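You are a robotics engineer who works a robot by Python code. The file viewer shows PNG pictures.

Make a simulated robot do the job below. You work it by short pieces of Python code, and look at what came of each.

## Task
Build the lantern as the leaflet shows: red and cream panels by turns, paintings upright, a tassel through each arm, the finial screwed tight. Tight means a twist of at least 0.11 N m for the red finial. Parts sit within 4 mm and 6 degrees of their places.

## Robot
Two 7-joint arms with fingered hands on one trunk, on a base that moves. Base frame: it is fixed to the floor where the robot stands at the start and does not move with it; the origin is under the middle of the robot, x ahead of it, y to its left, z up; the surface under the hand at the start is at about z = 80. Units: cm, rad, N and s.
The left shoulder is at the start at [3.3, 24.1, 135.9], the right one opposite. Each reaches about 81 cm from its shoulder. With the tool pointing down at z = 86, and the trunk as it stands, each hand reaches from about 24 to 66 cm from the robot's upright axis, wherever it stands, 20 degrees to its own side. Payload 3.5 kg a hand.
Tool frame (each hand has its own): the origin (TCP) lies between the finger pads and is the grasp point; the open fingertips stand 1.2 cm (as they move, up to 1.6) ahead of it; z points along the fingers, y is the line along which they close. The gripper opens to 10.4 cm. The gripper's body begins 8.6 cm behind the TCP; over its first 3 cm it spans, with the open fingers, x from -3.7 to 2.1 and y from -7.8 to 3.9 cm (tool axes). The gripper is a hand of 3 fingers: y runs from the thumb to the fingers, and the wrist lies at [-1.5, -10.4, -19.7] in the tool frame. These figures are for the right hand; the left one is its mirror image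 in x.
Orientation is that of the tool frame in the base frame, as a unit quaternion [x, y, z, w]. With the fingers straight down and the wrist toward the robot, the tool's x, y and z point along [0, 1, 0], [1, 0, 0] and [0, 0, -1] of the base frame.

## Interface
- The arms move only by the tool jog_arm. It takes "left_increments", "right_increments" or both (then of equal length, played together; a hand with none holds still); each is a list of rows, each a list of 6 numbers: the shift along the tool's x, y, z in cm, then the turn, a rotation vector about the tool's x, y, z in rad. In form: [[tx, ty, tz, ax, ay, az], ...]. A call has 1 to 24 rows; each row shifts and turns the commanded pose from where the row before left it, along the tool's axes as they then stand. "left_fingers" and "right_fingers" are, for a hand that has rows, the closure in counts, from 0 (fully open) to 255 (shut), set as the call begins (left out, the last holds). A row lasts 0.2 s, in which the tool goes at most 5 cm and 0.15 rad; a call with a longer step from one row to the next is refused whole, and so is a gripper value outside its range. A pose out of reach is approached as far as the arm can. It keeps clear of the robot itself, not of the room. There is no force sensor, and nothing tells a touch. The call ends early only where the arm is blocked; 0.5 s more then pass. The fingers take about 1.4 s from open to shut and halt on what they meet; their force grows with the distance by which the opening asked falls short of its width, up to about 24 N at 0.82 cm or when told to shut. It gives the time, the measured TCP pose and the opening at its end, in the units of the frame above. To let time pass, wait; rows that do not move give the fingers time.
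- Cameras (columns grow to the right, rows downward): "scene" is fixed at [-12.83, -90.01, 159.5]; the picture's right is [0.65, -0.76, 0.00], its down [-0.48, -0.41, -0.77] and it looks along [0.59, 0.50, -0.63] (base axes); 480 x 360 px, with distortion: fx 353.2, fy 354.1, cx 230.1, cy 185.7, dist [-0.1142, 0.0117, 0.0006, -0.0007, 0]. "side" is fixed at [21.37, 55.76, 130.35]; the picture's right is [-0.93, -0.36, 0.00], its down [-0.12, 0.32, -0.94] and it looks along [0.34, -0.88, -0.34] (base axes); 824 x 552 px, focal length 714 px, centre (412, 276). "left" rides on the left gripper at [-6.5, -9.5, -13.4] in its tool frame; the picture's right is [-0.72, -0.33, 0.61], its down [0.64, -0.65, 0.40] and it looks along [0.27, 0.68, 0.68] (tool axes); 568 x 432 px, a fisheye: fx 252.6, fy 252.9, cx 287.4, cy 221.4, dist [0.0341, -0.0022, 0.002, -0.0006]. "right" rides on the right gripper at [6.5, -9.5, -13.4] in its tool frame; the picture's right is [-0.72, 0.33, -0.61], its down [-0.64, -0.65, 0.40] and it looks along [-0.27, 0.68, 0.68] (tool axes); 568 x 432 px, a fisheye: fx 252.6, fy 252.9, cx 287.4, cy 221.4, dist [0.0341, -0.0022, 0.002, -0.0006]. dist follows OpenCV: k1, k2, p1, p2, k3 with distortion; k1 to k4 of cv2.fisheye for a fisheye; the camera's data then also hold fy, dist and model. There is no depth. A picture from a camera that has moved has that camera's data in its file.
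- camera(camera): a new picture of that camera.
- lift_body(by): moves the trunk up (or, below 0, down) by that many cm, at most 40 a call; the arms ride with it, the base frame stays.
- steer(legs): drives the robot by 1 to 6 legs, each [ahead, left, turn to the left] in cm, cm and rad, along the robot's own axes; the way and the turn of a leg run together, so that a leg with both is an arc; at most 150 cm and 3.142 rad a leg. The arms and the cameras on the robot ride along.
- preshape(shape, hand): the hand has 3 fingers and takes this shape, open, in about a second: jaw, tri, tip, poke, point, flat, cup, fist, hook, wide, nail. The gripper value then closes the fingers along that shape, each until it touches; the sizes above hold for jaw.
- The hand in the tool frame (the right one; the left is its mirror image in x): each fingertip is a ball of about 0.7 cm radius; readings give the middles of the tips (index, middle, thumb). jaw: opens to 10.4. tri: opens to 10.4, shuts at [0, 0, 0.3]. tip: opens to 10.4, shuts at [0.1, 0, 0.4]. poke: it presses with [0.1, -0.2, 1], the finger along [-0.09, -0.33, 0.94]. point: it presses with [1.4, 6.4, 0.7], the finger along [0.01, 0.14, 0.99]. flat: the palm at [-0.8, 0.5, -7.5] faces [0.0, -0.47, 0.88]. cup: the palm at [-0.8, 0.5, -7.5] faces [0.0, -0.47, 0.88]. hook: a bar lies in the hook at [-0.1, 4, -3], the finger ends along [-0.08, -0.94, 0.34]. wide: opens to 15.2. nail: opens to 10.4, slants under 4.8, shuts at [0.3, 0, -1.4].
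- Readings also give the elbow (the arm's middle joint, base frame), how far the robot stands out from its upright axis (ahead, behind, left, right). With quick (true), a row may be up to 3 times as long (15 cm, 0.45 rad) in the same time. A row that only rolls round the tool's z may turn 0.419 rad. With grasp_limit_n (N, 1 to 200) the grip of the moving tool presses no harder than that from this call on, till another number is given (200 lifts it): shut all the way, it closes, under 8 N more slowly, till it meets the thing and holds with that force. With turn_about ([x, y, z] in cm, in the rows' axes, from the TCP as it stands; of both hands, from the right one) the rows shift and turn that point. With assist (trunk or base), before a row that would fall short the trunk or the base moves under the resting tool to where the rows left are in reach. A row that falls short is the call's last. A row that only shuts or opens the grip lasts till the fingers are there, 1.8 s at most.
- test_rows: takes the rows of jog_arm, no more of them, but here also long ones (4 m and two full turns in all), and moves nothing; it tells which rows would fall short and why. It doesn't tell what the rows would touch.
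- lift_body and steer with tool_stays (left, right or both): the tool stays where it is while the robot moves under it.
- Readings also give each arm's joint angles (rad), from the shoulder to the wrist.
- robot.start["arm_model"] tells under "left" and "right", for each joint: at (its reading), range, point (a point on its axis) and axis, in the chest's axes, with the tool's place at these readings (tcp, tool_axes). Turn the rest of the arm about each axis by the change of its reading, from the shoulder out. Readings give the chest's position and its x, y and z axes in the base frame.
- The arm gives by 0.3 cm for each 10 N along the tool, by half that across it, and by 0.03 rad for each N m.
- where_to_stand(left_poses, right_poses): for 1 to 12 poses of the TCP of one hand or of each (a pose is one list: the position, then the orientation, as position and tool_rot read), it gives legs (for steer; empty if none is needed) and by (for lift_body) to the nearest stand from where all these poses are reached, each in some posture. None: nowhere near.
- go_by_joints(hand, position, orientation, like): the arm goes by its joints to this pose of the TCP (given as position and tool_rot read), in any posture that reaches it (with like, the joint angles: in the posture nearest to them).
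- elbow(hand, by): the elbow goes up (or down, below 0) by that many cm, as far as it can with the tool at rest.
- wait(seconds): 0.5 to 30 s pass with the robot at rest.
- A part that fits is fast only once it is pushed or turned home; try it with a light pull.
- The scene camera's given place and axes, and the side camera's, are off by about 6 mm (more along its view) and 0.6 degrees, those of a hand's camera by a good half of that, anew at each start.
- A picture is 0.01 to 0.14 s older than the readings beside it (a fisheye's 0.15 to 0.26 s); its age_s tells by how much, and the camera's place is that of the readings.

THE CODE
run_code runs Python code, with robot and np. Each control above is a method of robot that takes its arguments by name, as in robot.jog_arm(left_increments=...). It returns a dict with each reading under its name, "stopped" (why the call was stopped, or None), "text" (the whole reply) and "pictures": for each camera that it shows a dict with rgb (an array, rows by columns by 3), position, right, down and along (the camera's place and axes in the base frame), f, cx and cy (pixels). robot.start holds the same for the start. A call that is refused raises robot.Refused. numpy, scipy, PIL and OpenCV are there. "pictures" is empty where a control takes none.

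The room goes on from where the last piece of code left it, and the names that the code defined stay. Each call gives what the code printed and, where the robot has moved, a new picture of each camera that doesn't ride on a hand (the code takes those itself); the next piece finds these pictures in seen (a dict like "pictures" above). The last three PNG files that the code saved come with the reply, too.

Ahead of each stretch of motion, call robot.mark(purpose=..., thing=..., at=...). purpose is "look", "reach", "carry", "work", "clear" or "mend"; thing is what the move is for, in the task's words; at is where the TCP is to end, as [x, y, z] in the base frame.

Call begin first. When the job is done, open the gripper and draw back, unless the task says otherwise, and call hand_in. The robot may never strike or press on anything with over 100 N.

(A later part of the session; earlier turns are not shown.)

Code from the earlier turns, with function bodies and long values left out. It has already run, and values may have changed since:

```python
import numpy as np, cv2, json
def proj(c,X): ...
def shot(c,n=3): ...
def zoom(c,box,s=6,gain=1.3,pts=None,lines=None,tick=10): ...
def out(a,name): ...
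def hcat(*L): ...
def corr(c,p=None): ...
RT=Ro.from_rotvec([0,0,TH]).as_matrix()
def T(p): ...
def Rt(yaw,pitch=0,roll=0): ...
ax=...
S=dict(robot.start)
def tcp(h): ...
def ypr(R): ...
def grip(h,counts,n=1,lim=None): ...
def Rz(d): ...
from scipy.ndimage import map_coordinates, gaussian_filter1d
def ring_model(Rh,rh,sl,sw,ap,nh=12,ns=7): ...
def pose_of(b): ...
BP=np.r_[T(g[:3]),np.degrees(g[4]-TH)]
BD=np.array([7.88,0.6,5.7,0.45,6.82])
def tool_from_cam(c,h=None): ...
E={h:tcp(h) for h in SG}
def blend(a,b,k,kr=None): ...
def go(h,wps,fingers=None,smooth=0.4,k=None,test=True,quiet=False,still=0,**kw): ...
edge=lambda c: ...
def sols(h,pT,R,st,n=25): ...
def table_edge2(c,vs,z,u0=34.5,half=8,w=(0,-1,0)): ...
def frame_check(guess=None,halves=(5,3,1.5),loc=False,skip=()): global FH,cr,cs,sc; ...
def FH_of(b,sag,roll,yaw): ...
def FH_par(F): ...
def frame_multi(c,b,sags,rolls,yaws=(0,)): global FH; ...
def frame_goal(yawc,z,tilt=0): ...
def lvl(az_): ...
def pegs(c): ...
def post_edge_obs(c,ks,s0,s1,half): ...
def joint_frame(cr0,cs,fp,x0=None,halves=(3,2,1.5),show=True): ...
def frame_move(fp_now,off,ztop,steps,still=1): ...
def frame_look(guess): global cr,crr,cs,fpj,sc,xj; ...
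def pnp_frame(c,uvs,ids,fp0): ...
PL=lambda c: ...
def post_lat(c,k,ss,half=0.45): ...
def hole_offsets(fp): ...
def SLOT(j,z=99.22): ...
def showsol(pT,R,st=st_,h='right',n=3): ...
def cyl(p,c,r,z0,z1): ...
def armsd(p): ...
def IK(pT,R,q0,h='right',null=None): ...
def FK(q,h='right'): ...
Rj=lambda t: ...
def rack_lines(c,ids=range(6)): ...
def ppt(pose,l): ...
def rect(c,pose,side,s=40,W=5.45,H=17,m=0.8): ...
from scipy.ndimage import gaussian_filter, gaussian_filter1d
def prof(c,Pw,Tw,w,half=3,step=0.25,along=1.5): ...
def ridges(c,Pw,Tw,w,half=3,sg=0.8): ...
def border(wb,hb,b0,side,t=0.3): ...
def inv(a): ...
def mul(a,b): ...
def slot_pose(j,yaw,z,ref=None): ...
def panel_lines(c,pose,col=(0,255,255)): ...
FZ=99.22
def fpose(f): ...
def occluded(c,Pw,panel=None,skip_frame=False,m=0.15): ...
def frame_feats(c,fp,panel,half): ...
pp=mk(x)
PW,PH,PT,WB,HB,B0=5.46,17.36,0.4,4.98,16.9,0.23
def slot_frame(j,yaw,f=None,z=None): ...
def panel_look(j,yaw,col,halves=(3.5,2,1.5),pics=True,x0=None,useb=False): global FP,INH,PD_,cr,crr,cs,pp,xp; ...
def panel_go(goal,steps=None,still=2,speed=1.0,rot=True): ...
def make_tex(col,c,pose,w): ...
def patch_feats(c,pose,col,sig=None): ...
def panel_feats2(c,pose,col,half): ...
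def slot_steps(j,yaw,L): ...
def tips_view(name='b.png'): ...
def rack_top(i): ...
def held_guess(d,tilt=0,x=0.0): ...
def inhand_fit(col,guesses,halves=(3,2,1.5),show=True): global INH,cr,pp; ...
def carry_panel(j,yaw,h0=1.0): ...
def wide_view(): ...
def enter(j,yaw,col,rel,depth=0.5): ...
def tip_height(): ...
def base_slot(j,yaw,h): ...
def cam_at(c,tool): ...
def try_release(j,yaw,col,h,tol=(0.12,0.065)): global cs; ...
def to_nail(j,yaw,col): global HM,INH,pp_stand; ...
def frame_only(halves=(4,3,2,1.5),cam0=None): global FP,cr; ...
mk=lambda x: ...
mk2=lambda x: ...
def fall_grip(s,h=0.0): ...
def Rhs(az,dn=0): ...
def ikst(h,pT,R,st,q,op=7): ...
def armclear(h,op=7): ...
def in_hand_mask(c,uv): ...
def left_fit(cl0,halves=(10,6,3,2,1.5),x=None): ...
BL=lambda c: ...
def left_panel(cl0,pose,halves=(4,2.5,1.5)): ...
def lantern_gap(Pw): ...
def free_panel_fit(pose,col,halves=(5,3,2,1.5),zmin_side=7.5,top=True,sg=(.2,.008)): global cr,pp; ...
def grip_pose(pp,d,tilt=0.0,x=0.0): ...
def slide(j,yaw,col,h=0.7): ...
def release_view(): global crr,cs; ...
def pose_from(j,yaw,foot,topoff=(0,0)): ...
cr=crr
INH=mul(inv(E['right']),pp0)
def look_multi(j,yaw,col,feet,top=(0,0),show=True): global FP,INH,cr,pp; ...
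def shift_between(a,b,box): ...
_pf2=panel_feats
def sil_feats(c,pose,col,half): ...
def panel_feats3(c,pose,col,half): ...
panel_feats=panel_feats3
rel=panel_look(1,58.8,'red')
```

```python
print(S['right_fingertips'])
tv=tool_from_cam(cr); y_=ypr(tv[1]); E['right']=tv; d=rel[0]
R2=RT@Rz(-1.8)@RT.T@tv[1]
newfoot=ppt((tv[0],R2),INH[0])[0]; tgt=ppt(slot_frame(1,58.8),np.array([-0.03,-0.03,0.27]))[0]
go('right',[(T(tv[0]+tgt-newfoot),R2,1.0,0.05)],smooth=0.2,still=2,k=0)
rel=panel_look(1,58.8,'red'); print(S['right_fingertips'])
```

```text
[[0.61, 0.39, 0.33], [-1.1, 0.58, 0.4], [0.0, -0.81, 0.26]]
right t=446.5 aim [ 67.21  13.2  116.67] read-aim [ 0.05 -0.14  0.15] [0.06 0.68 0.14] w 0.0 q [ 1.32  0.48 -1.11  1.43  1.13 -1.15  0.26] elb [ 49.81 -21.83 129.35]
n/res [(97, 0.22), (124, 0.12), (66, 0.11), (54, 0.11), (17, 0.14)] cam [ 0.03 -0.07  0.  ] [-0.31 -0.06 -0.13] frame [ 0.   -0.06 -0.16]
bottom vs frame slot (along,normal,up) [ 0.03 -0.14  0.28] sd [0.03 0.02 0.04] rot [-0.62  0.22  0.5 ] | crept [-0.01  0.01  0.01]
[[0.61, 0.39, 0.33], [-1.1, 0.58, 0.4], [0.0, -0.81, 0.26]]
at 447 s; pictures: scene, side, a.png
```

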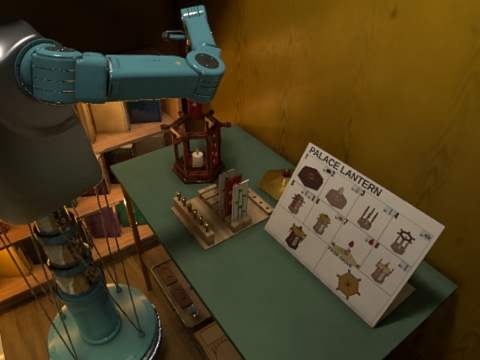

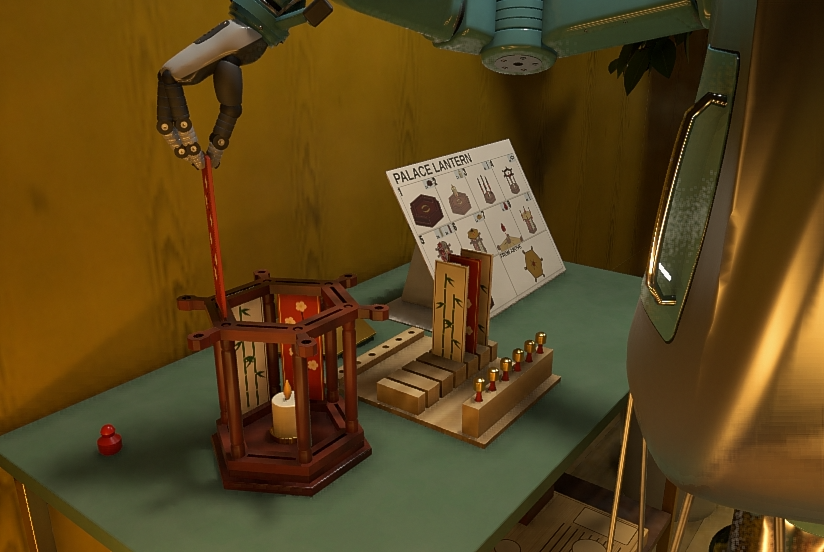

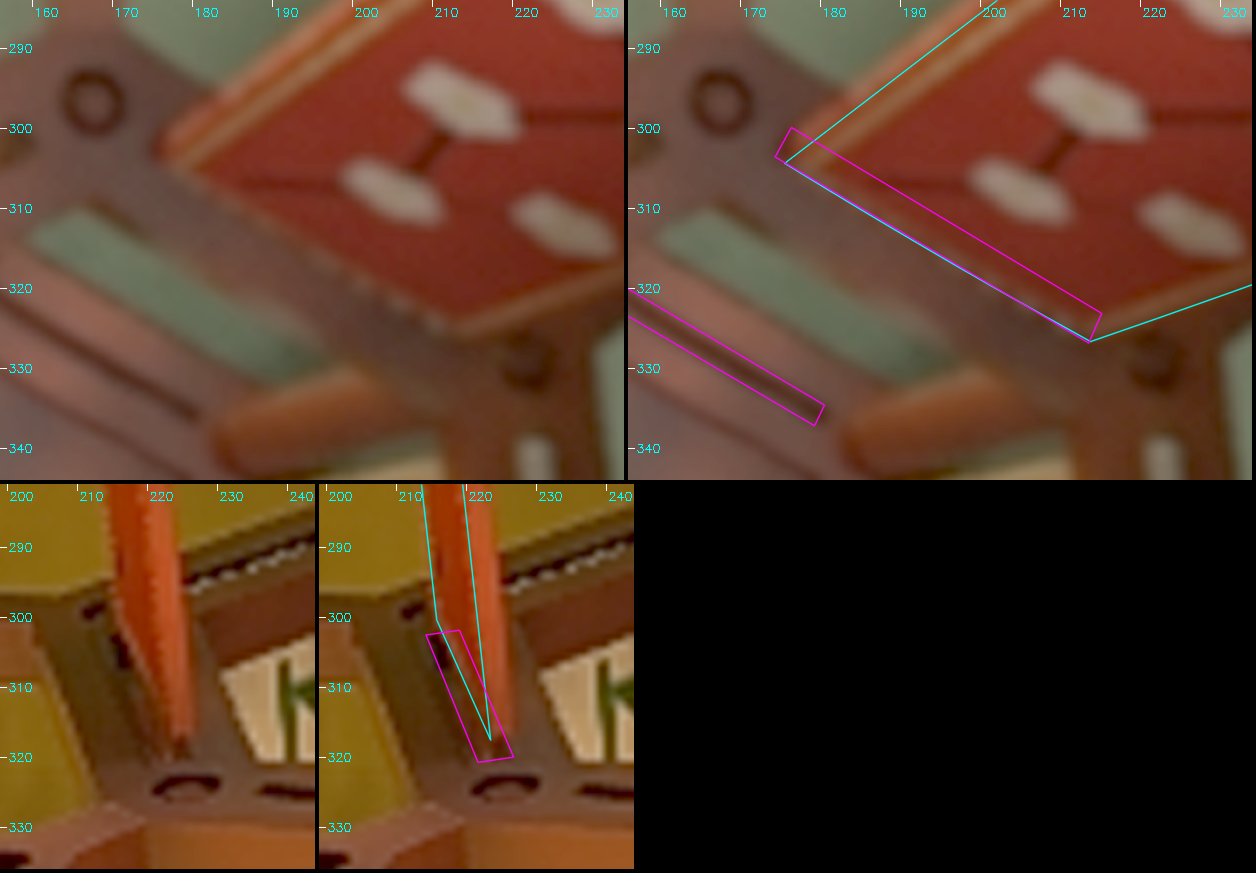

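```python
rel=enter(1,58.8,'red',(rel[0]*[0.5,0.75,1],rel[1]))
```

```text
right t=447.6 aim [ 67.26  13.27 115.91] read-aim [ 0.04 -0.17  0.18] w 0.0 [[0.61, 0.39, 0.33], [-1.1, 0.58, 0.4], [0.0, -0.81, 0.26]]
n/res [(91, 0.17), (121, 0.12), (68, 0.11), (46, 0.1), (19, 0.17)] cam [-0.03 -0.01  0.04] [-0.03 -0.13  0.02] frame [ 0.   -0.05 -0.15]
bottom vs frame slot (along,normal,up) [-0.05 -0.05 -0.57] sd [0.03 0.02 0.07] rot [-0.66  0.28  0.57] | crept [-0.01  0.    0.  ]
  at frame top [-0.05 -0.04]  bottom vs base slot [ 0.   -0.09 15.66] yaw 0.41
at 448 s; pictures: scene, side, a.png
```

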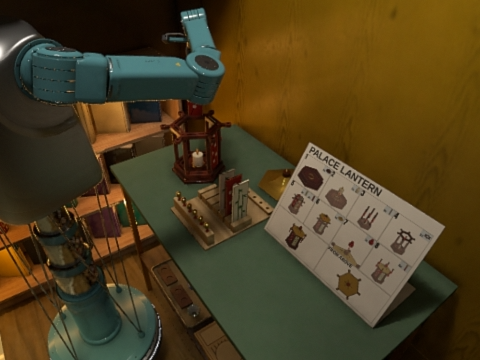

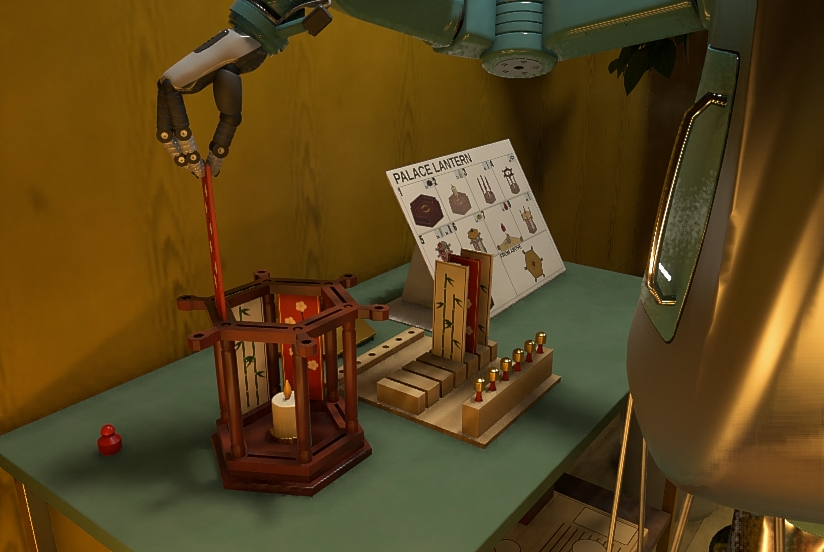

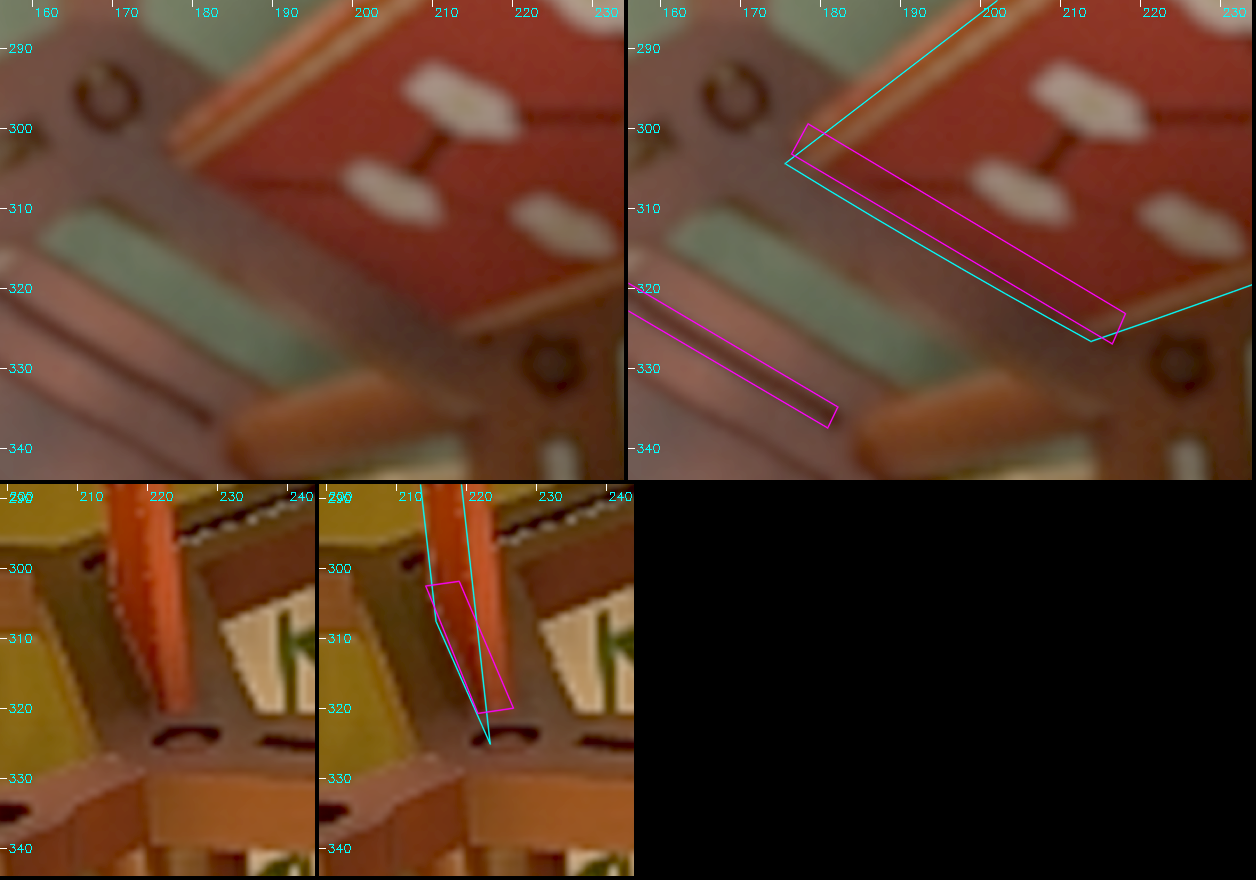

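```python
def frame_off(j,yaw): 
    return mul(inv(base_slot(j,yaw,0)),slot_frame(j,yaw))[0][:2]
print(frame_off(1,58.8))
panel_go(pose_from(1,58.8,[0,-0.12,0.8],frame_off(1,58.8)),speed=2.3,still=2)
rel=panel_look(1,58.8,'red'); tips_view(); print(T(tool_from_cam(cr)[0]),ypr(tool_from_cam(cr)[1]),ppt(INH,[0,0,PH])[0])
```

```text
[ 0.05 -0.04]
right t=449.7 aim [ 67.13  13.19 100.98] read-aim [-0.02 -0.19  0.07] [0.43 0.53 0.5 ] w 0.0 q [ 1.07  0.44 -1.2   1.29  0.98 -0.83  0.2 ] elb [ 47.04 -21.45 121.95]
n/res [(62, 0.18), (120, 0.11), (61, 0.06), (0, 0), (8, 0.61)] cam [0.01 0.25 0.05] [ 0.34 -0.17  0.03] frame [-0.02 -0.17 -0.05]
bottom vs frame slot (along,normal,up) [ -0.24   0.09 -15.61] sd [0.07 0.06 0.15] rot [0.17 0.85 1.01] | crept [0.18 0.04 0.05]
  at frame top [-0.01  0.04]  bottom vs base slot [-0.17 -0.07  0.62] yaw 0.96
tips in panel frame (from top) [[-0.55  0.7  -0.52]
 [ 1.25  0.89 -0.46]
 [-0.08 -0.64 -0.4 ]] over frame [1.23 1.27 1.35]
[ 67.16  13.1  100.85] [54.68  4.    1.49] [ 0.06 -0.24 -0.13]
at 450 s; pictures: scene, side, a.png, b.png
```

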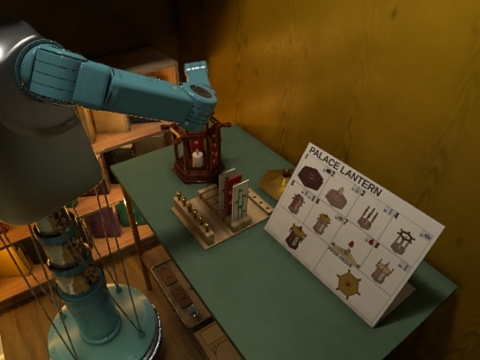

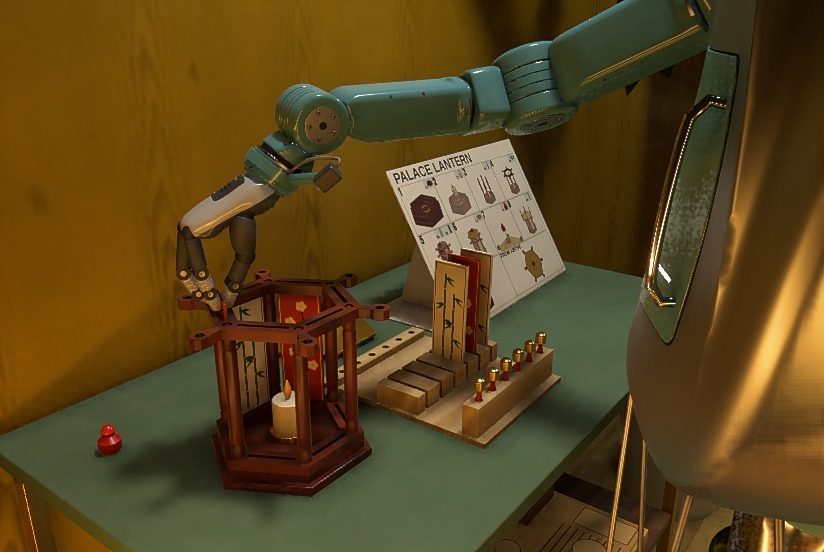

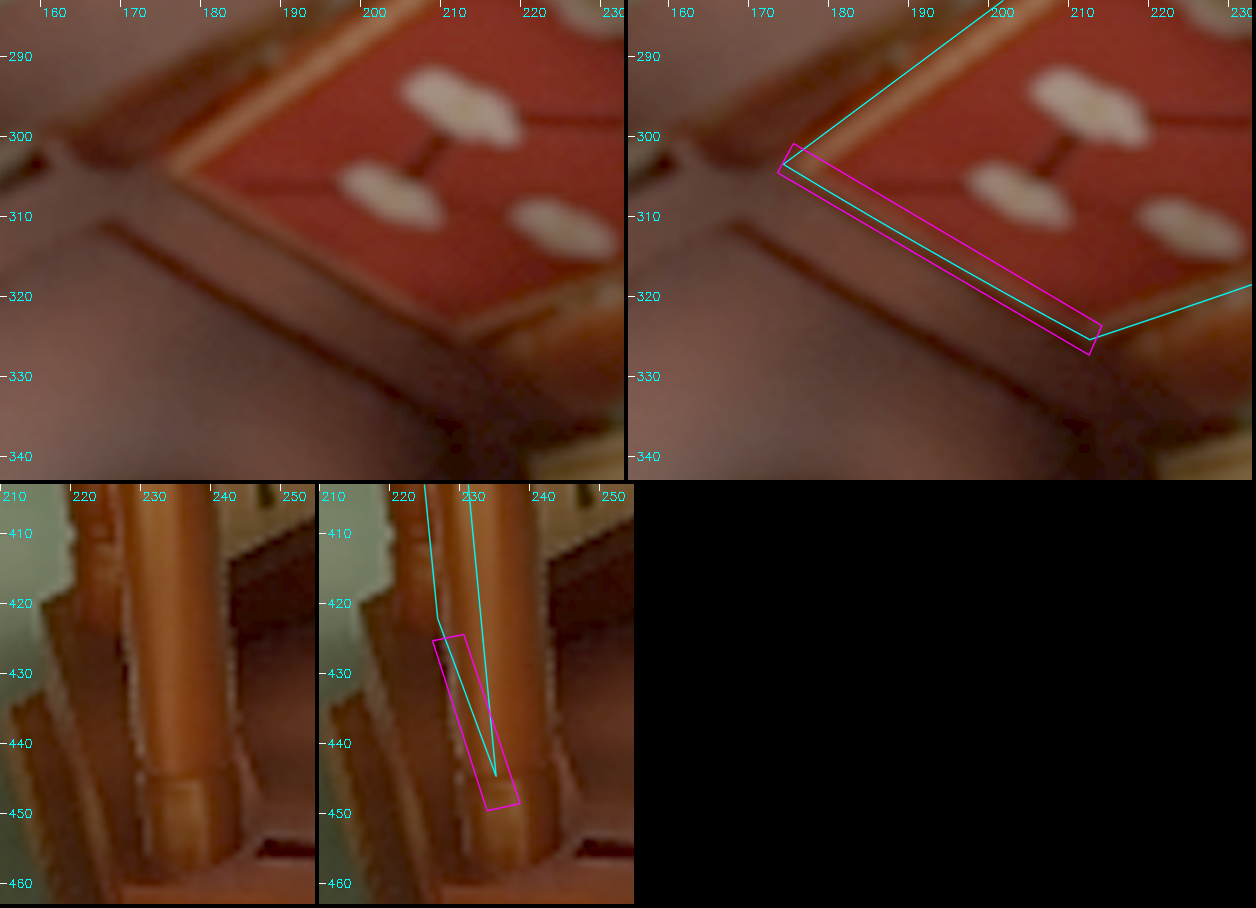

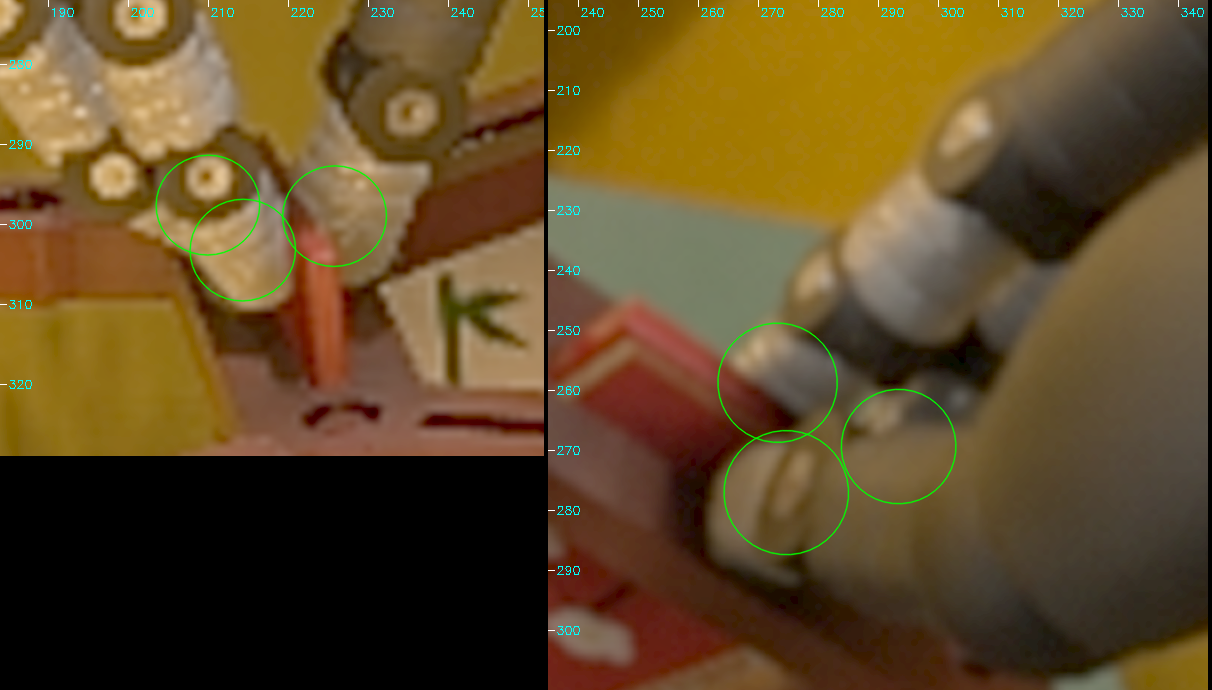

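```python
Pb=ppt(pose_of(BP),ring_model(*BD)[0]); uv=proj(cr,Pb)
im=zoom(cr,(110,280,250,400),5,2.6); im2=im.copy()
for x,y in uv:
    cv2.circle(im2,(int((x-110+0.5)*5),int((y-280+0.5)*5)),1,(0,255,0),-1)
out(hcat(im,im2),'a.png')
```

```text
at 450 s; pictures: a.png
```

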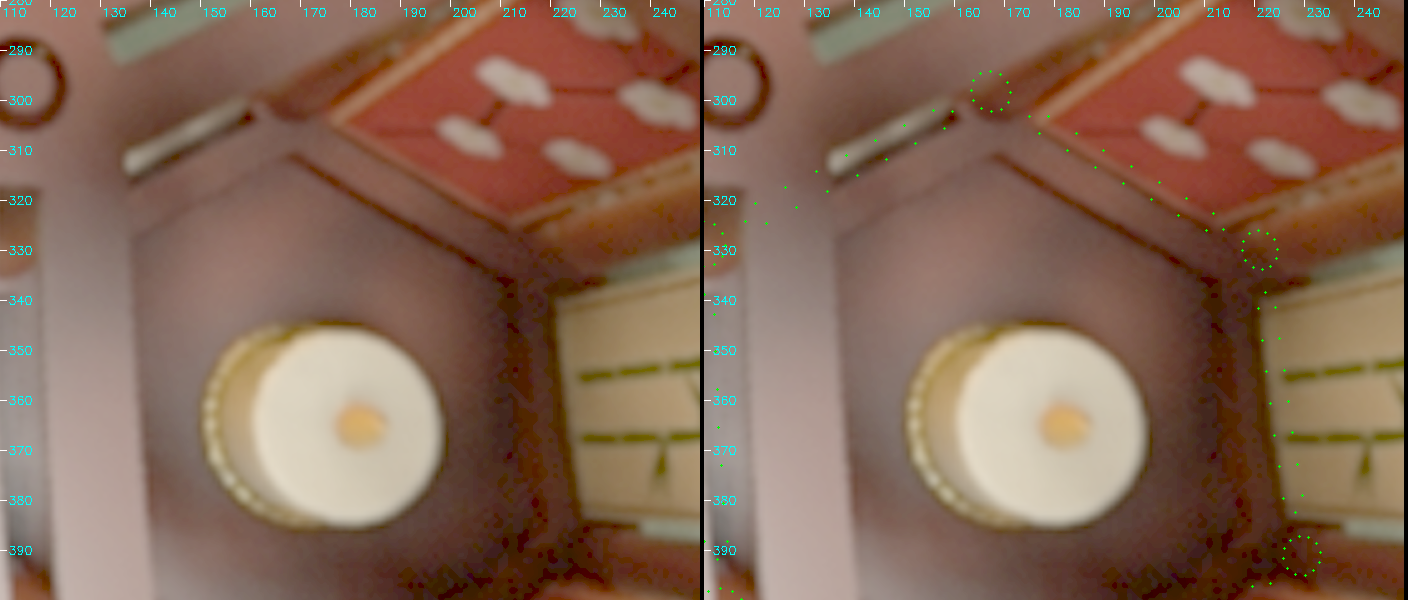

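```python
def slot_profile(c,j,yaw,xs=(-2,2),ys=(-2.0,1.2),z=0,w=(1,1,1)):
    bs=base_slot(j,yaw,z); yy=np.arange(ys[0],ys[1],0.02); xx=np.linspace(xs[0],xs[1],41)
    G=np.array([[x,y,0] for y in yy for x in xx]); uv=proj(c,ppt(bs,G)); im=(c['rgb'].astype(float)@np.array(w,float))/sum(w)
    return yy,map_coordinates(im,[uv[:,1],uv[:,0]],order=3).reshape(len(yy),-1).mean(1)
def avg_shot(name,n=4):
    cc=[shot(name) for _ in range(n)]; d=dict(cc[0]); d['rgb']=np.mean([c_['rgb'].astype(float) for c_ in cc],0); return d
ca=dict(cr); ca['rgb']=avg_shot('right',5)['rgb']
import matplotlib; matplotlib.use('Agg'); import matplotlib.pyplot as plt
fig,ax=plt.subplots(3,1,figsize=(10,8))
for a,(j,yw,xs) in zip(ax,((1,58.8,(-2,1.5)),(0,-1.2,(-2,2)),(2,118.8,(-0.3,2.2)))):
    y,v=slot_profile(ca,j,yw,xs); a.plot(y,v); a.set_title('S%d'%j); a.set_xticks(np.arange(-2,1.2,0.2)); a.grid()
plt.tight_layout(); plt.savefig('a.png')
```

```text
Traceback (most recent call last):
  File "code312", line 8, in <module>
    import matplotlib; matplotlib.use('Agg'); import matplotlib.pyplot as plt
    ^^^^^^^^^^^^^^^^^
ModuleNotFoundError: No module named 'matplotlib'
at 450 s; pictures: none, as the robot has not moved
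```

```python
def plot(curves,W=1000,H=260,step=0.2):
    ims=[]
    for name,y,v in curves:
        im=np.full((H,W,3),255,np.uint8); fx=lambda t:int((t-y[0])/(y[-1]-y[0])*(W-1)); lo,hi=v.min(),v.max()
        for t in np.arange(np.ceil(y[0]/step)*step,y[-1],step):
            cv2.line(im,(fx(t),0),(fx(t),H),(210,210,210),1); cv2.putText(im,'%.1f'%t,(fx(t)+2,H-4),0,0.4,(0,0,0),1)
        cv2.polylines(im,[np.array([[fx(a),int(H-20-(b-lo)/(hi-lo)*(H-35))] for a,b in zip(y,v)],np.int32)],False,(200,0,0),2); cv2.putText(im,name,(5,15),0,0.55,(0,0,255),1); ims.append(im)
    return np.vstack(ims)
C_=[]
for j,yw,xs in ((1,58.8,(-2,1.5)),(0,-1.2,(-2,2)),(2,118.8,(-0.3,2.2))):
    y,v=slot_profile(ca,j,yw,xs); C_.append(('S%d'%j,y,np.log(v)))
out(plot(C_),'a.png')
```

```text
at 450 s; pictures: a.png
```

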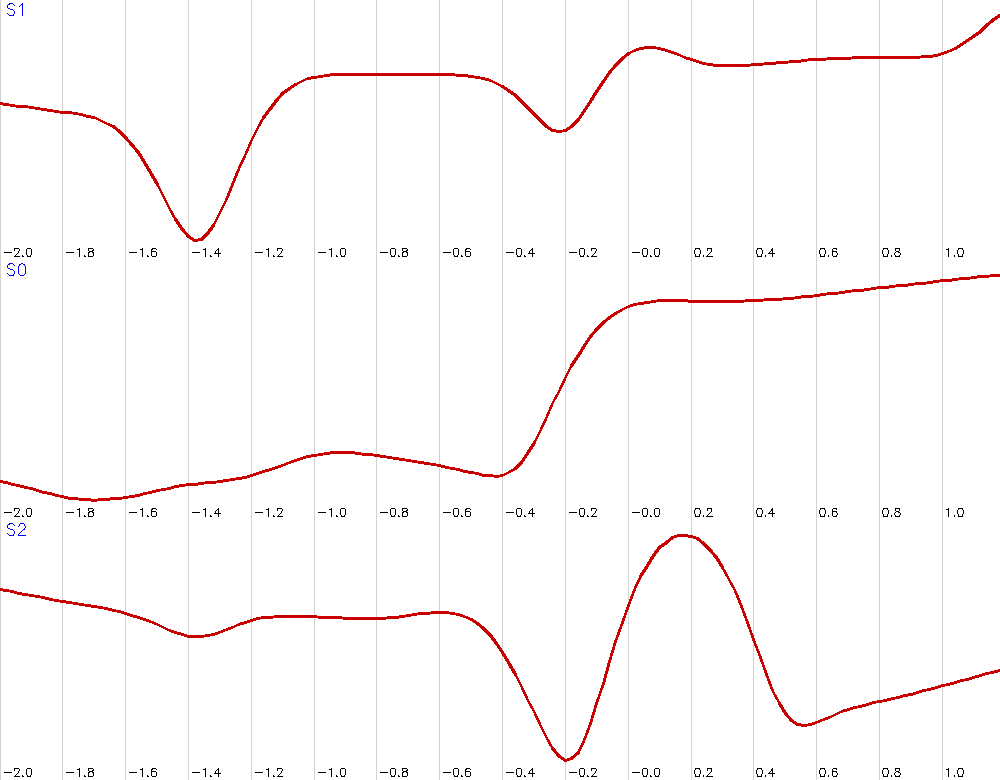

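```python
fo=frame_off(1,58.8); print(fo)
panel_go(pose_from(1,58.8,[0,-0.12,0.62],fo+[0,0.02]),still=2)
rel=panel_look(1,58.8,'red'); print(T(tool_from_cam(cr)[0]),ypr(tool_from_cam(cr)[1]),ppt(INH,[0,0,PH])[0],S['right_fingertips'])
```

```text
[ 0.07 -0.16]
right t=450.6 aim [ 67.14  13.09 100.85] read-aim [-0.11 -0.03  0.2 ] [0.16 0.43 0.15] w 0.0 q [ 1.07  0.44 -1.21  1.31  0.94 -0.84  0.24] elb [ 47.43 -21.46 122.14]
n/res [(62, 0.13), (122, 0.1), (57, 0.06), (0, 0), (5, 0.05)] cam [ 0.01 -0.1   0.  ] [ 0.01 -0.06  0.03] frame [-0.01 -0.08  0.04]
bottom vs frame slot (along,normal,up) [ -0.11   0.   -15.55] sd [0.07 0.06 0.16] rot [0.05 0.25 0.27] | crept [-0.01 -0.02 -0.03]
  at frame top [-0.04 -0.01]  bottom vs base slot [-0.09 -0.07  0.69] yaw 0.31
[ 67.12  13.19 100.89] [53.77  3.92  0.94] [ 0.07 -0.26 -0.16] [[0.67, 0.37, 0.44], [-1.11, 0.72, 0.38], [0.08, -0.91, 0.22]]
at 451 s; pictures: scene, side, a.png
```

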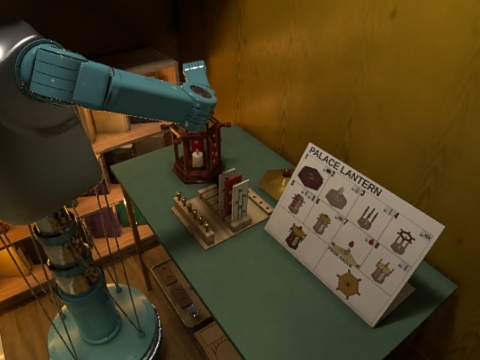

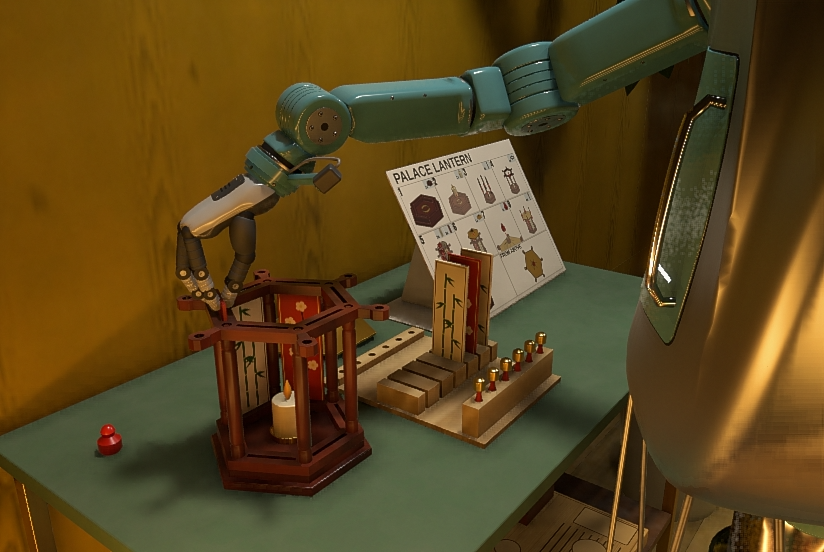

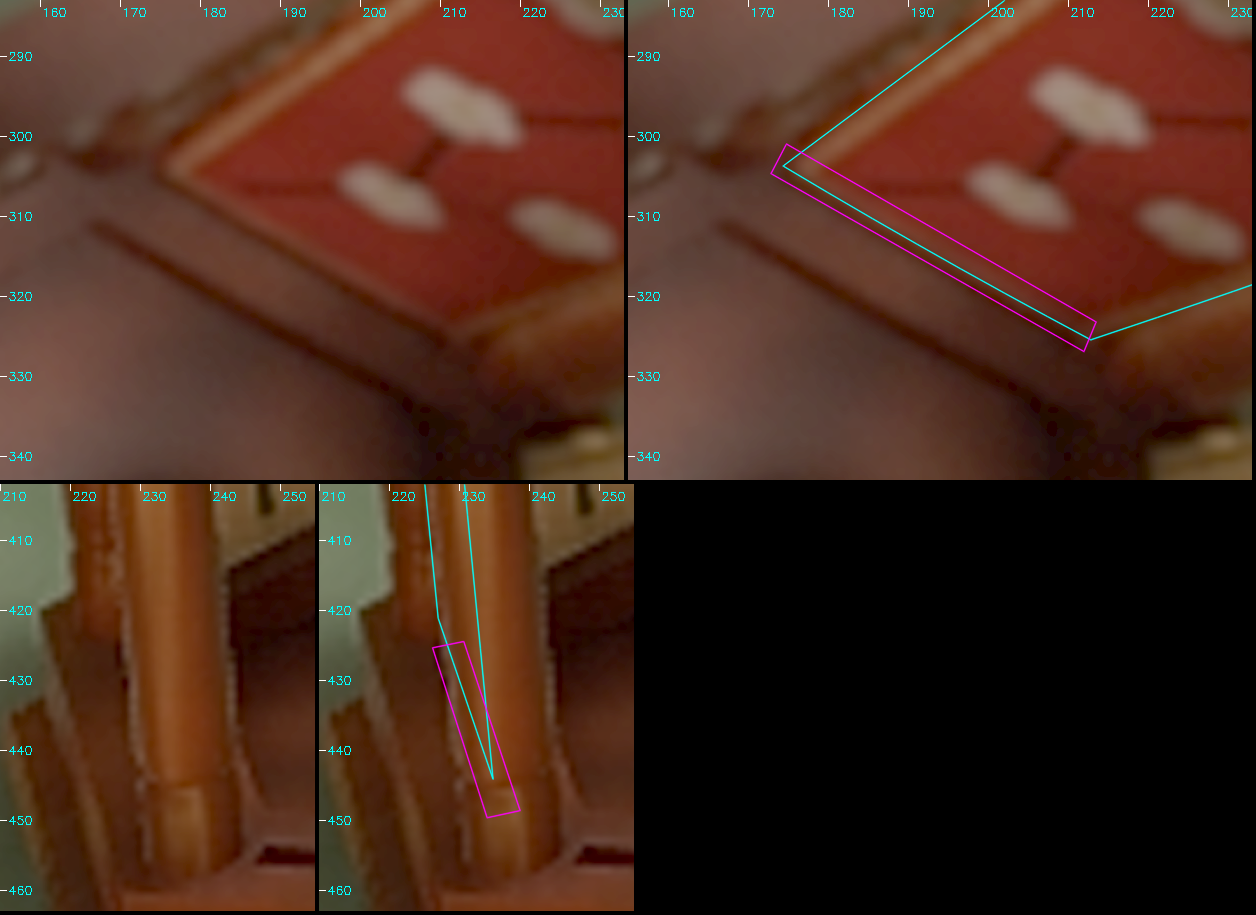

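```python
fo=frame_off(1,58.8); print(fo)
panel_go(pose_from(1,58.8,[0,-0.19,0.62],fo+[0,-0.04]),still=1)
rel=panel_look(1,58.8,'red'); print(T(tool_from_cam(cr)[0]),ypr(tool_from_cam(cr)[1]),ppt(INH,[0,0,PH])[0],S['right_fingertips'])
```

```text
[ 0.03 -0.07]
right t=451.3 aim [ 67.13  13.15 100.82] read-aim [-0.12 -0.15  0.09] [ 0.11  0.78 -0.01] w 0.0 q [ 1.07  0.44 -1.21  1.3   0.94 -0.85  0.25] elb [ 47.36 -21.41 122.31]
n/res [(63, 0.15), (124, 0.12), (59, 0.06), (0, 0), (6, 0.14)] cam [ 0.13 -0.03 -0.08] [-0.05 -0.28  0.44] frame [-0.02 -0.11 -0.11]
bottom vs frame slot (along,normal,up) [ -0.22  -0.15 -15.55] sd [0.08 0.06 0.16] rot [-0.43  0.62 -0.09] | crept [-0.01 -0.01  0.02]
  at frame top [-0.05 -0.03]  bottom vs base slot [-0.16 -0.25  0.68] yaw -0.19
[ 67.1   13.12 100.9 ] [53.26  3.53  1.22] [ 0.06 -0.23 -0.14] [[0.67, 0.37, 0.44], [-1.11, 0.72, 0.38], [0.08, -0.91, 0.22]]
at 451 s; pictures: scene, side, a.png
```

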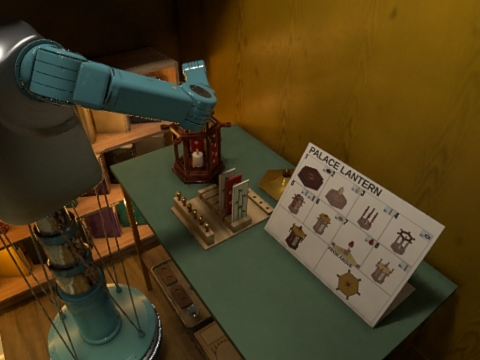

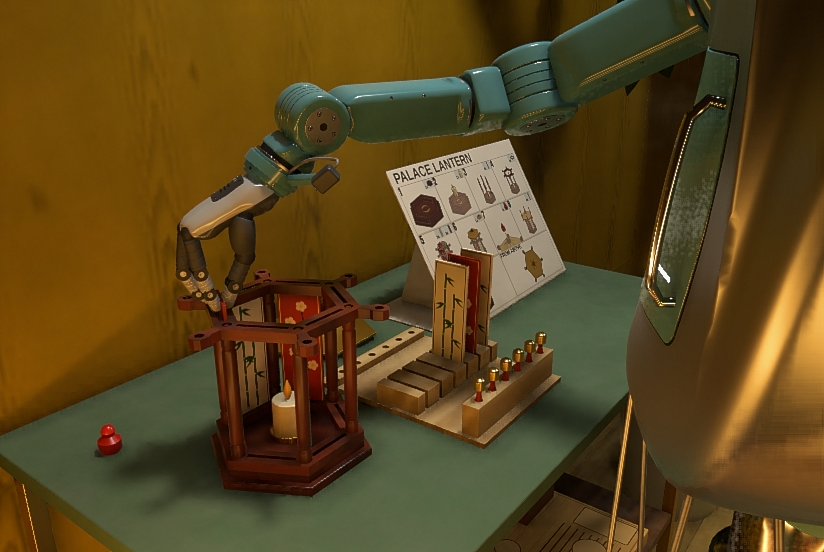

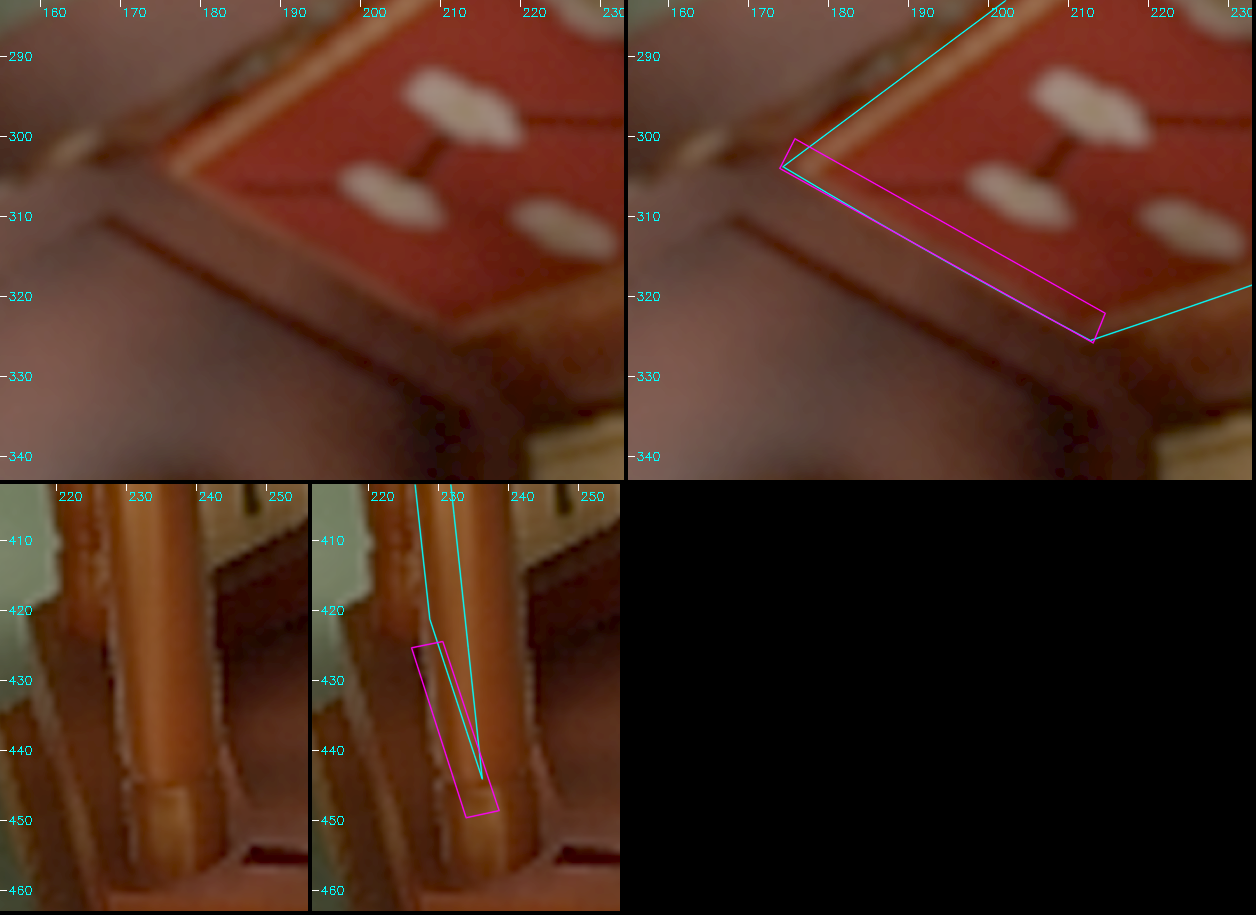

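```python
tv=tool_from_cam(cr); y_=ypr(tv[1]); E['right']=tv
go('right',[(T(tv[0]),Rt(y_[0],y_[1],y_[2]-0.35),1.0,0.02)],smooth=0.2,still=1,k=0)
rel=panel_look(1,58.8,'red'); print(T(tool_from_cam(cr)[0]),ypr(tool_from_cam(cr)[1]),ppt(INH,[0,0,PH])[0],S['right_fingertips'])
```

```text
right t=452.0 aim [ 67.1   13.12 100.9 ] read-aim [-0.03 -0.05  0.17] [-0.19  0.22  0.13] w 0.0 q [ 1.07  0.43 -1.21  1.3   0.93 -0.86  0.26] elb [ 47.   -20.95 122.27]
n/res [(65, 0.22), (124, 0.11), (62, 0.05), (0, 0), (6, 0.1)] cam [ 0.05 -0.01  0.02] [ 0.18 -0.19 -0.14] frame [ 0.   -0.04 -0.04]
bottom vs frame slot (along,normal,up) [ -0.13  -0.18 -15.5 ] sd [0.07 0.06 0.16] rot [-0.4   0.28  0.18] | crept [ 0.   -0.01 -0.04]
  at frame top [-0.06 -0.08]  bottom vs base slot [-0.1  -0.22  0.73] yaw 0.14
[ 67.11  13.19 100.91] [53.54  3.51  0.94] [ 0.08 -0.26 -0.18] [[0.67, 0.37, 0.44], [-1.11, 0.72, 0.38], [0.08, -0.91, 0.22]]
at 452 s; pictures: scene, side, a.png
```

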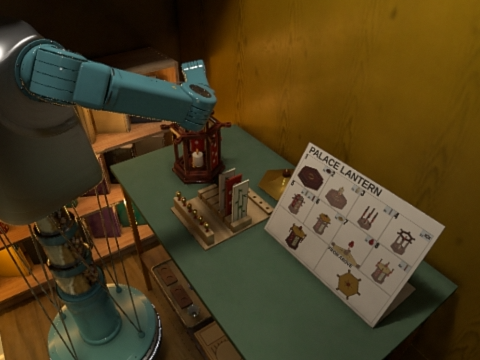

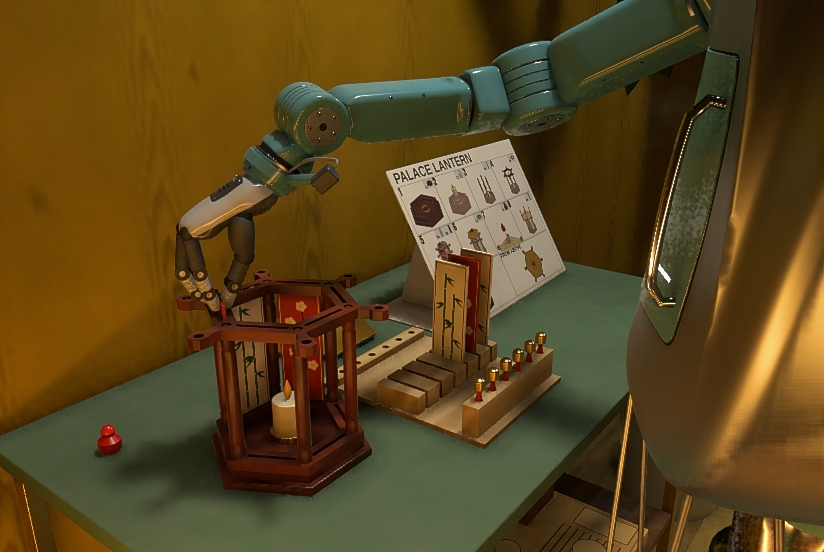

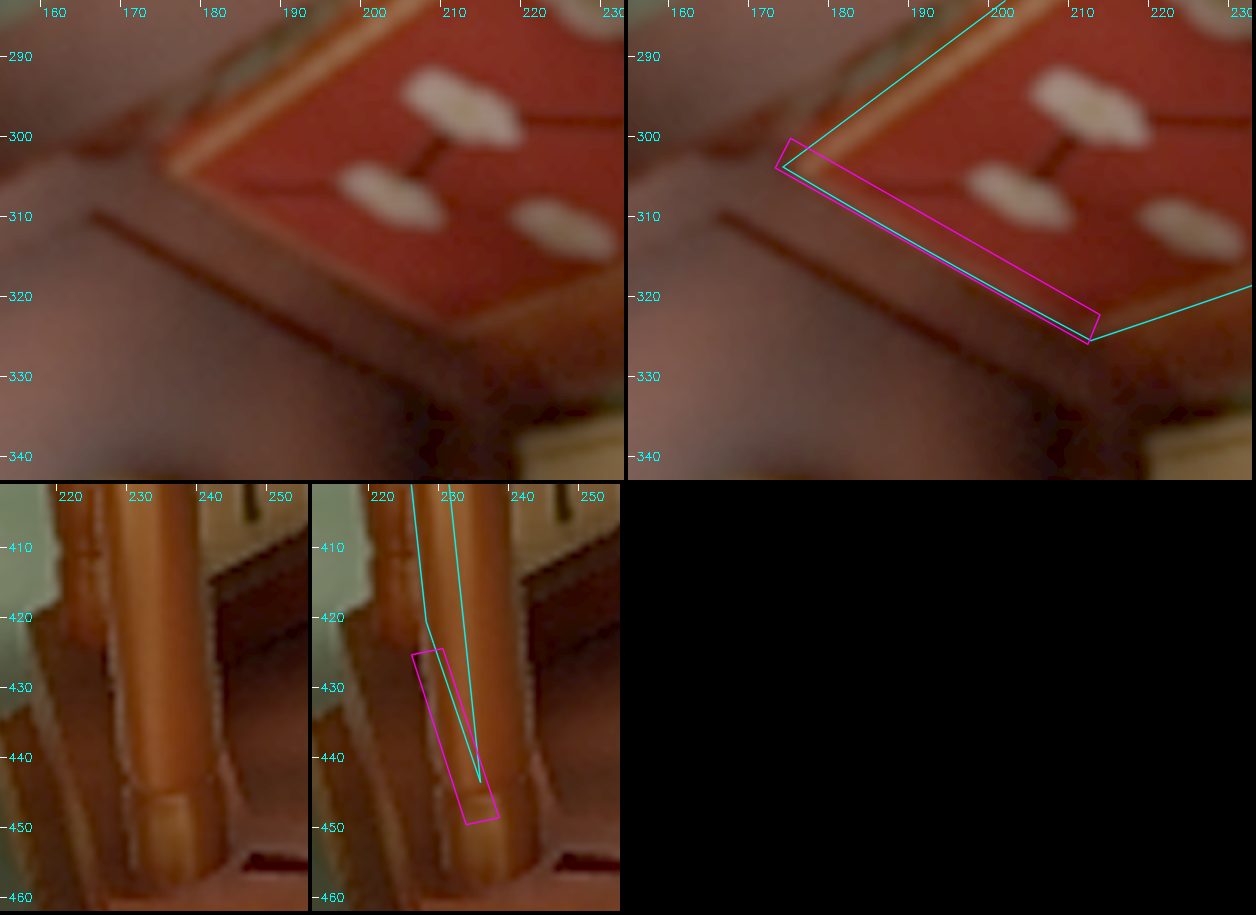

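```python
grip('right',220,n=1)
crr=corr(shot('right')); cs=corr(shot('side')); out(hcat(zoom(crr,(150,200,330,350),4,1.9),zoom(cs,(170,250,390,480),3,1.6)),'c.png')
```

```text
right t=453.4 width 1.12 [[0.58, 1.41, 0.36], [-1.04, 1.44, 0.4], [0.02, -1.49, 0.44]]
at 453 s; pictures: scene, side, c.png
```

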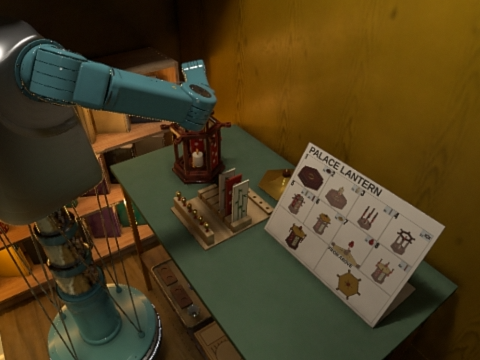

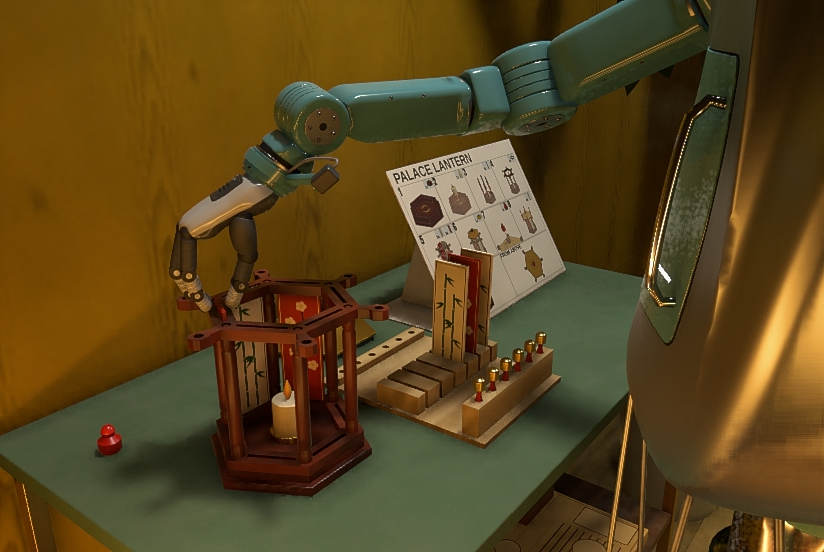

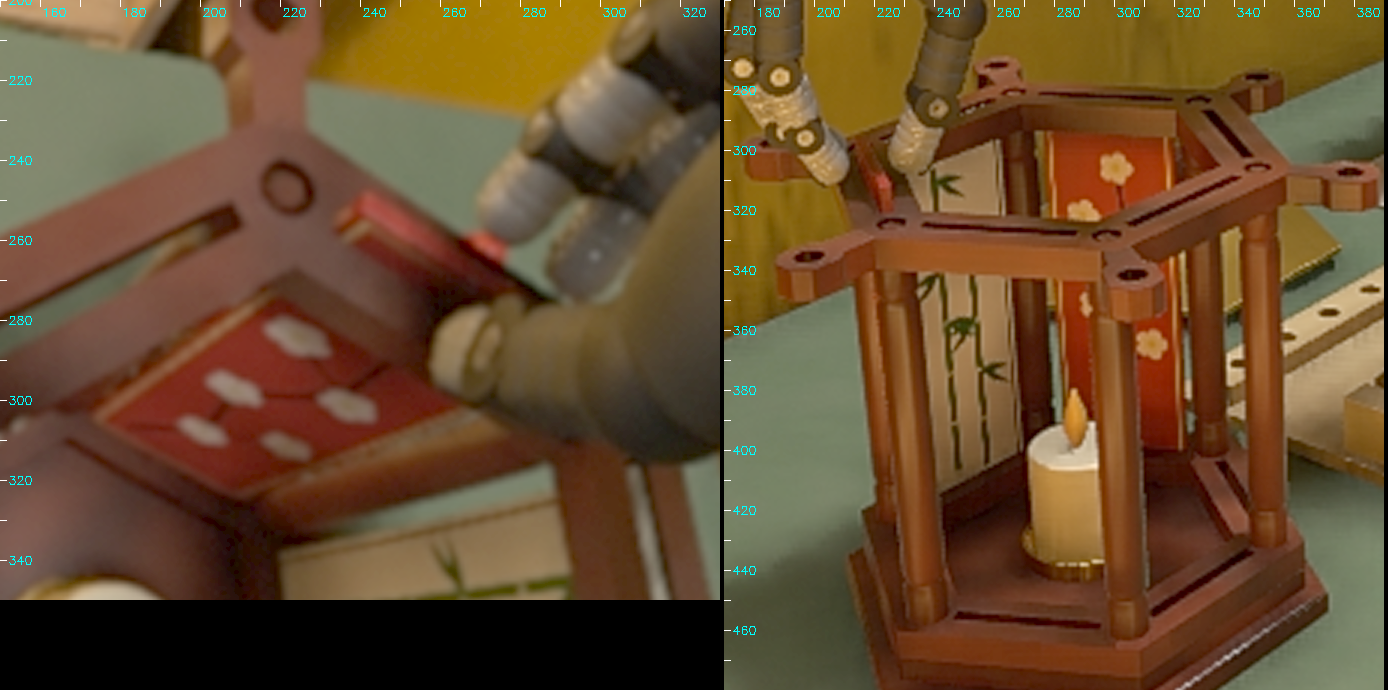

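```python
E['right']=tool_from_cam(cr)
rel=look_multi(1,58.8,'red',[[0,-0.2,0.03],[0,0.2,0.03],[-0.2,0,0.03]],(0,0)); tips_view()
print(T(tool_from_cam(cr)[0]),ypr(tool_from_cam(cr)[1]),T(ppt(pp,[0,0,PH])[0]),S['right_fingertips'])
ca=dict(cr); ca['rgb']=avg_shot('right',5)['rgb']
C_=[]
for j,yw,xs in ((1,58.8,(-2,-0.5)),(1,58.8,(0.3,1.8)),(0,-1.2,(-2,2))):
    y,v=slot_profile(ca,j,yw,xs); C_.append(('S%d'%j,y,np.log(v)))
out(plot(C_),'c.png')
```

```text
guess [0, -0.2, 0.03] -> [-0.28 -0.13  0.01] score 208
  guess [0, 0.2, 0.03] -> [-0.32 -0.13  0.04] score 203
  guess [-0.2, 0, 0.03] -> [-0.33 -0.13  0.04] score 204
n/res [(59, 0.18), (118, 0.1), (55, 0.07), (0, 0), (5, 0.1)] cam [ 0.01  0.03 -0.04] [ 0.1  -0.05  0.02] frame [ 0.   -0.04  0.01]
bottom vs frame slot (along,normal,up) [ -0.34  -0.1  -16.18] sd [0.07 0.06 0.17] rot [-0.27  0.59  1.38] | crept [ 0.01 -0.   -0.02]
  at frame top [-0.17 -0.02]  bottom vs base slot [-0.32 -0.13  0.05] yaw 1.39
tips in panel frame (from top) [[-0.21  1.71  0.3 ]
 [ 1.4   1.56  0.26]
 [ 0.02 -1.22  0.02]] over frame [1.47 1.41 1.21]
[ 67.1   13.21 100.96] [53.66  3.57  0.94] [ 66.8   13.11 100.4 ] [[0.58, 1.41, 0.36], [-1.04, 1.44, 0.4], [0.02, -1.49, 0.44]]
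at 453 s; pictures: a.png, b.png, c.png
```

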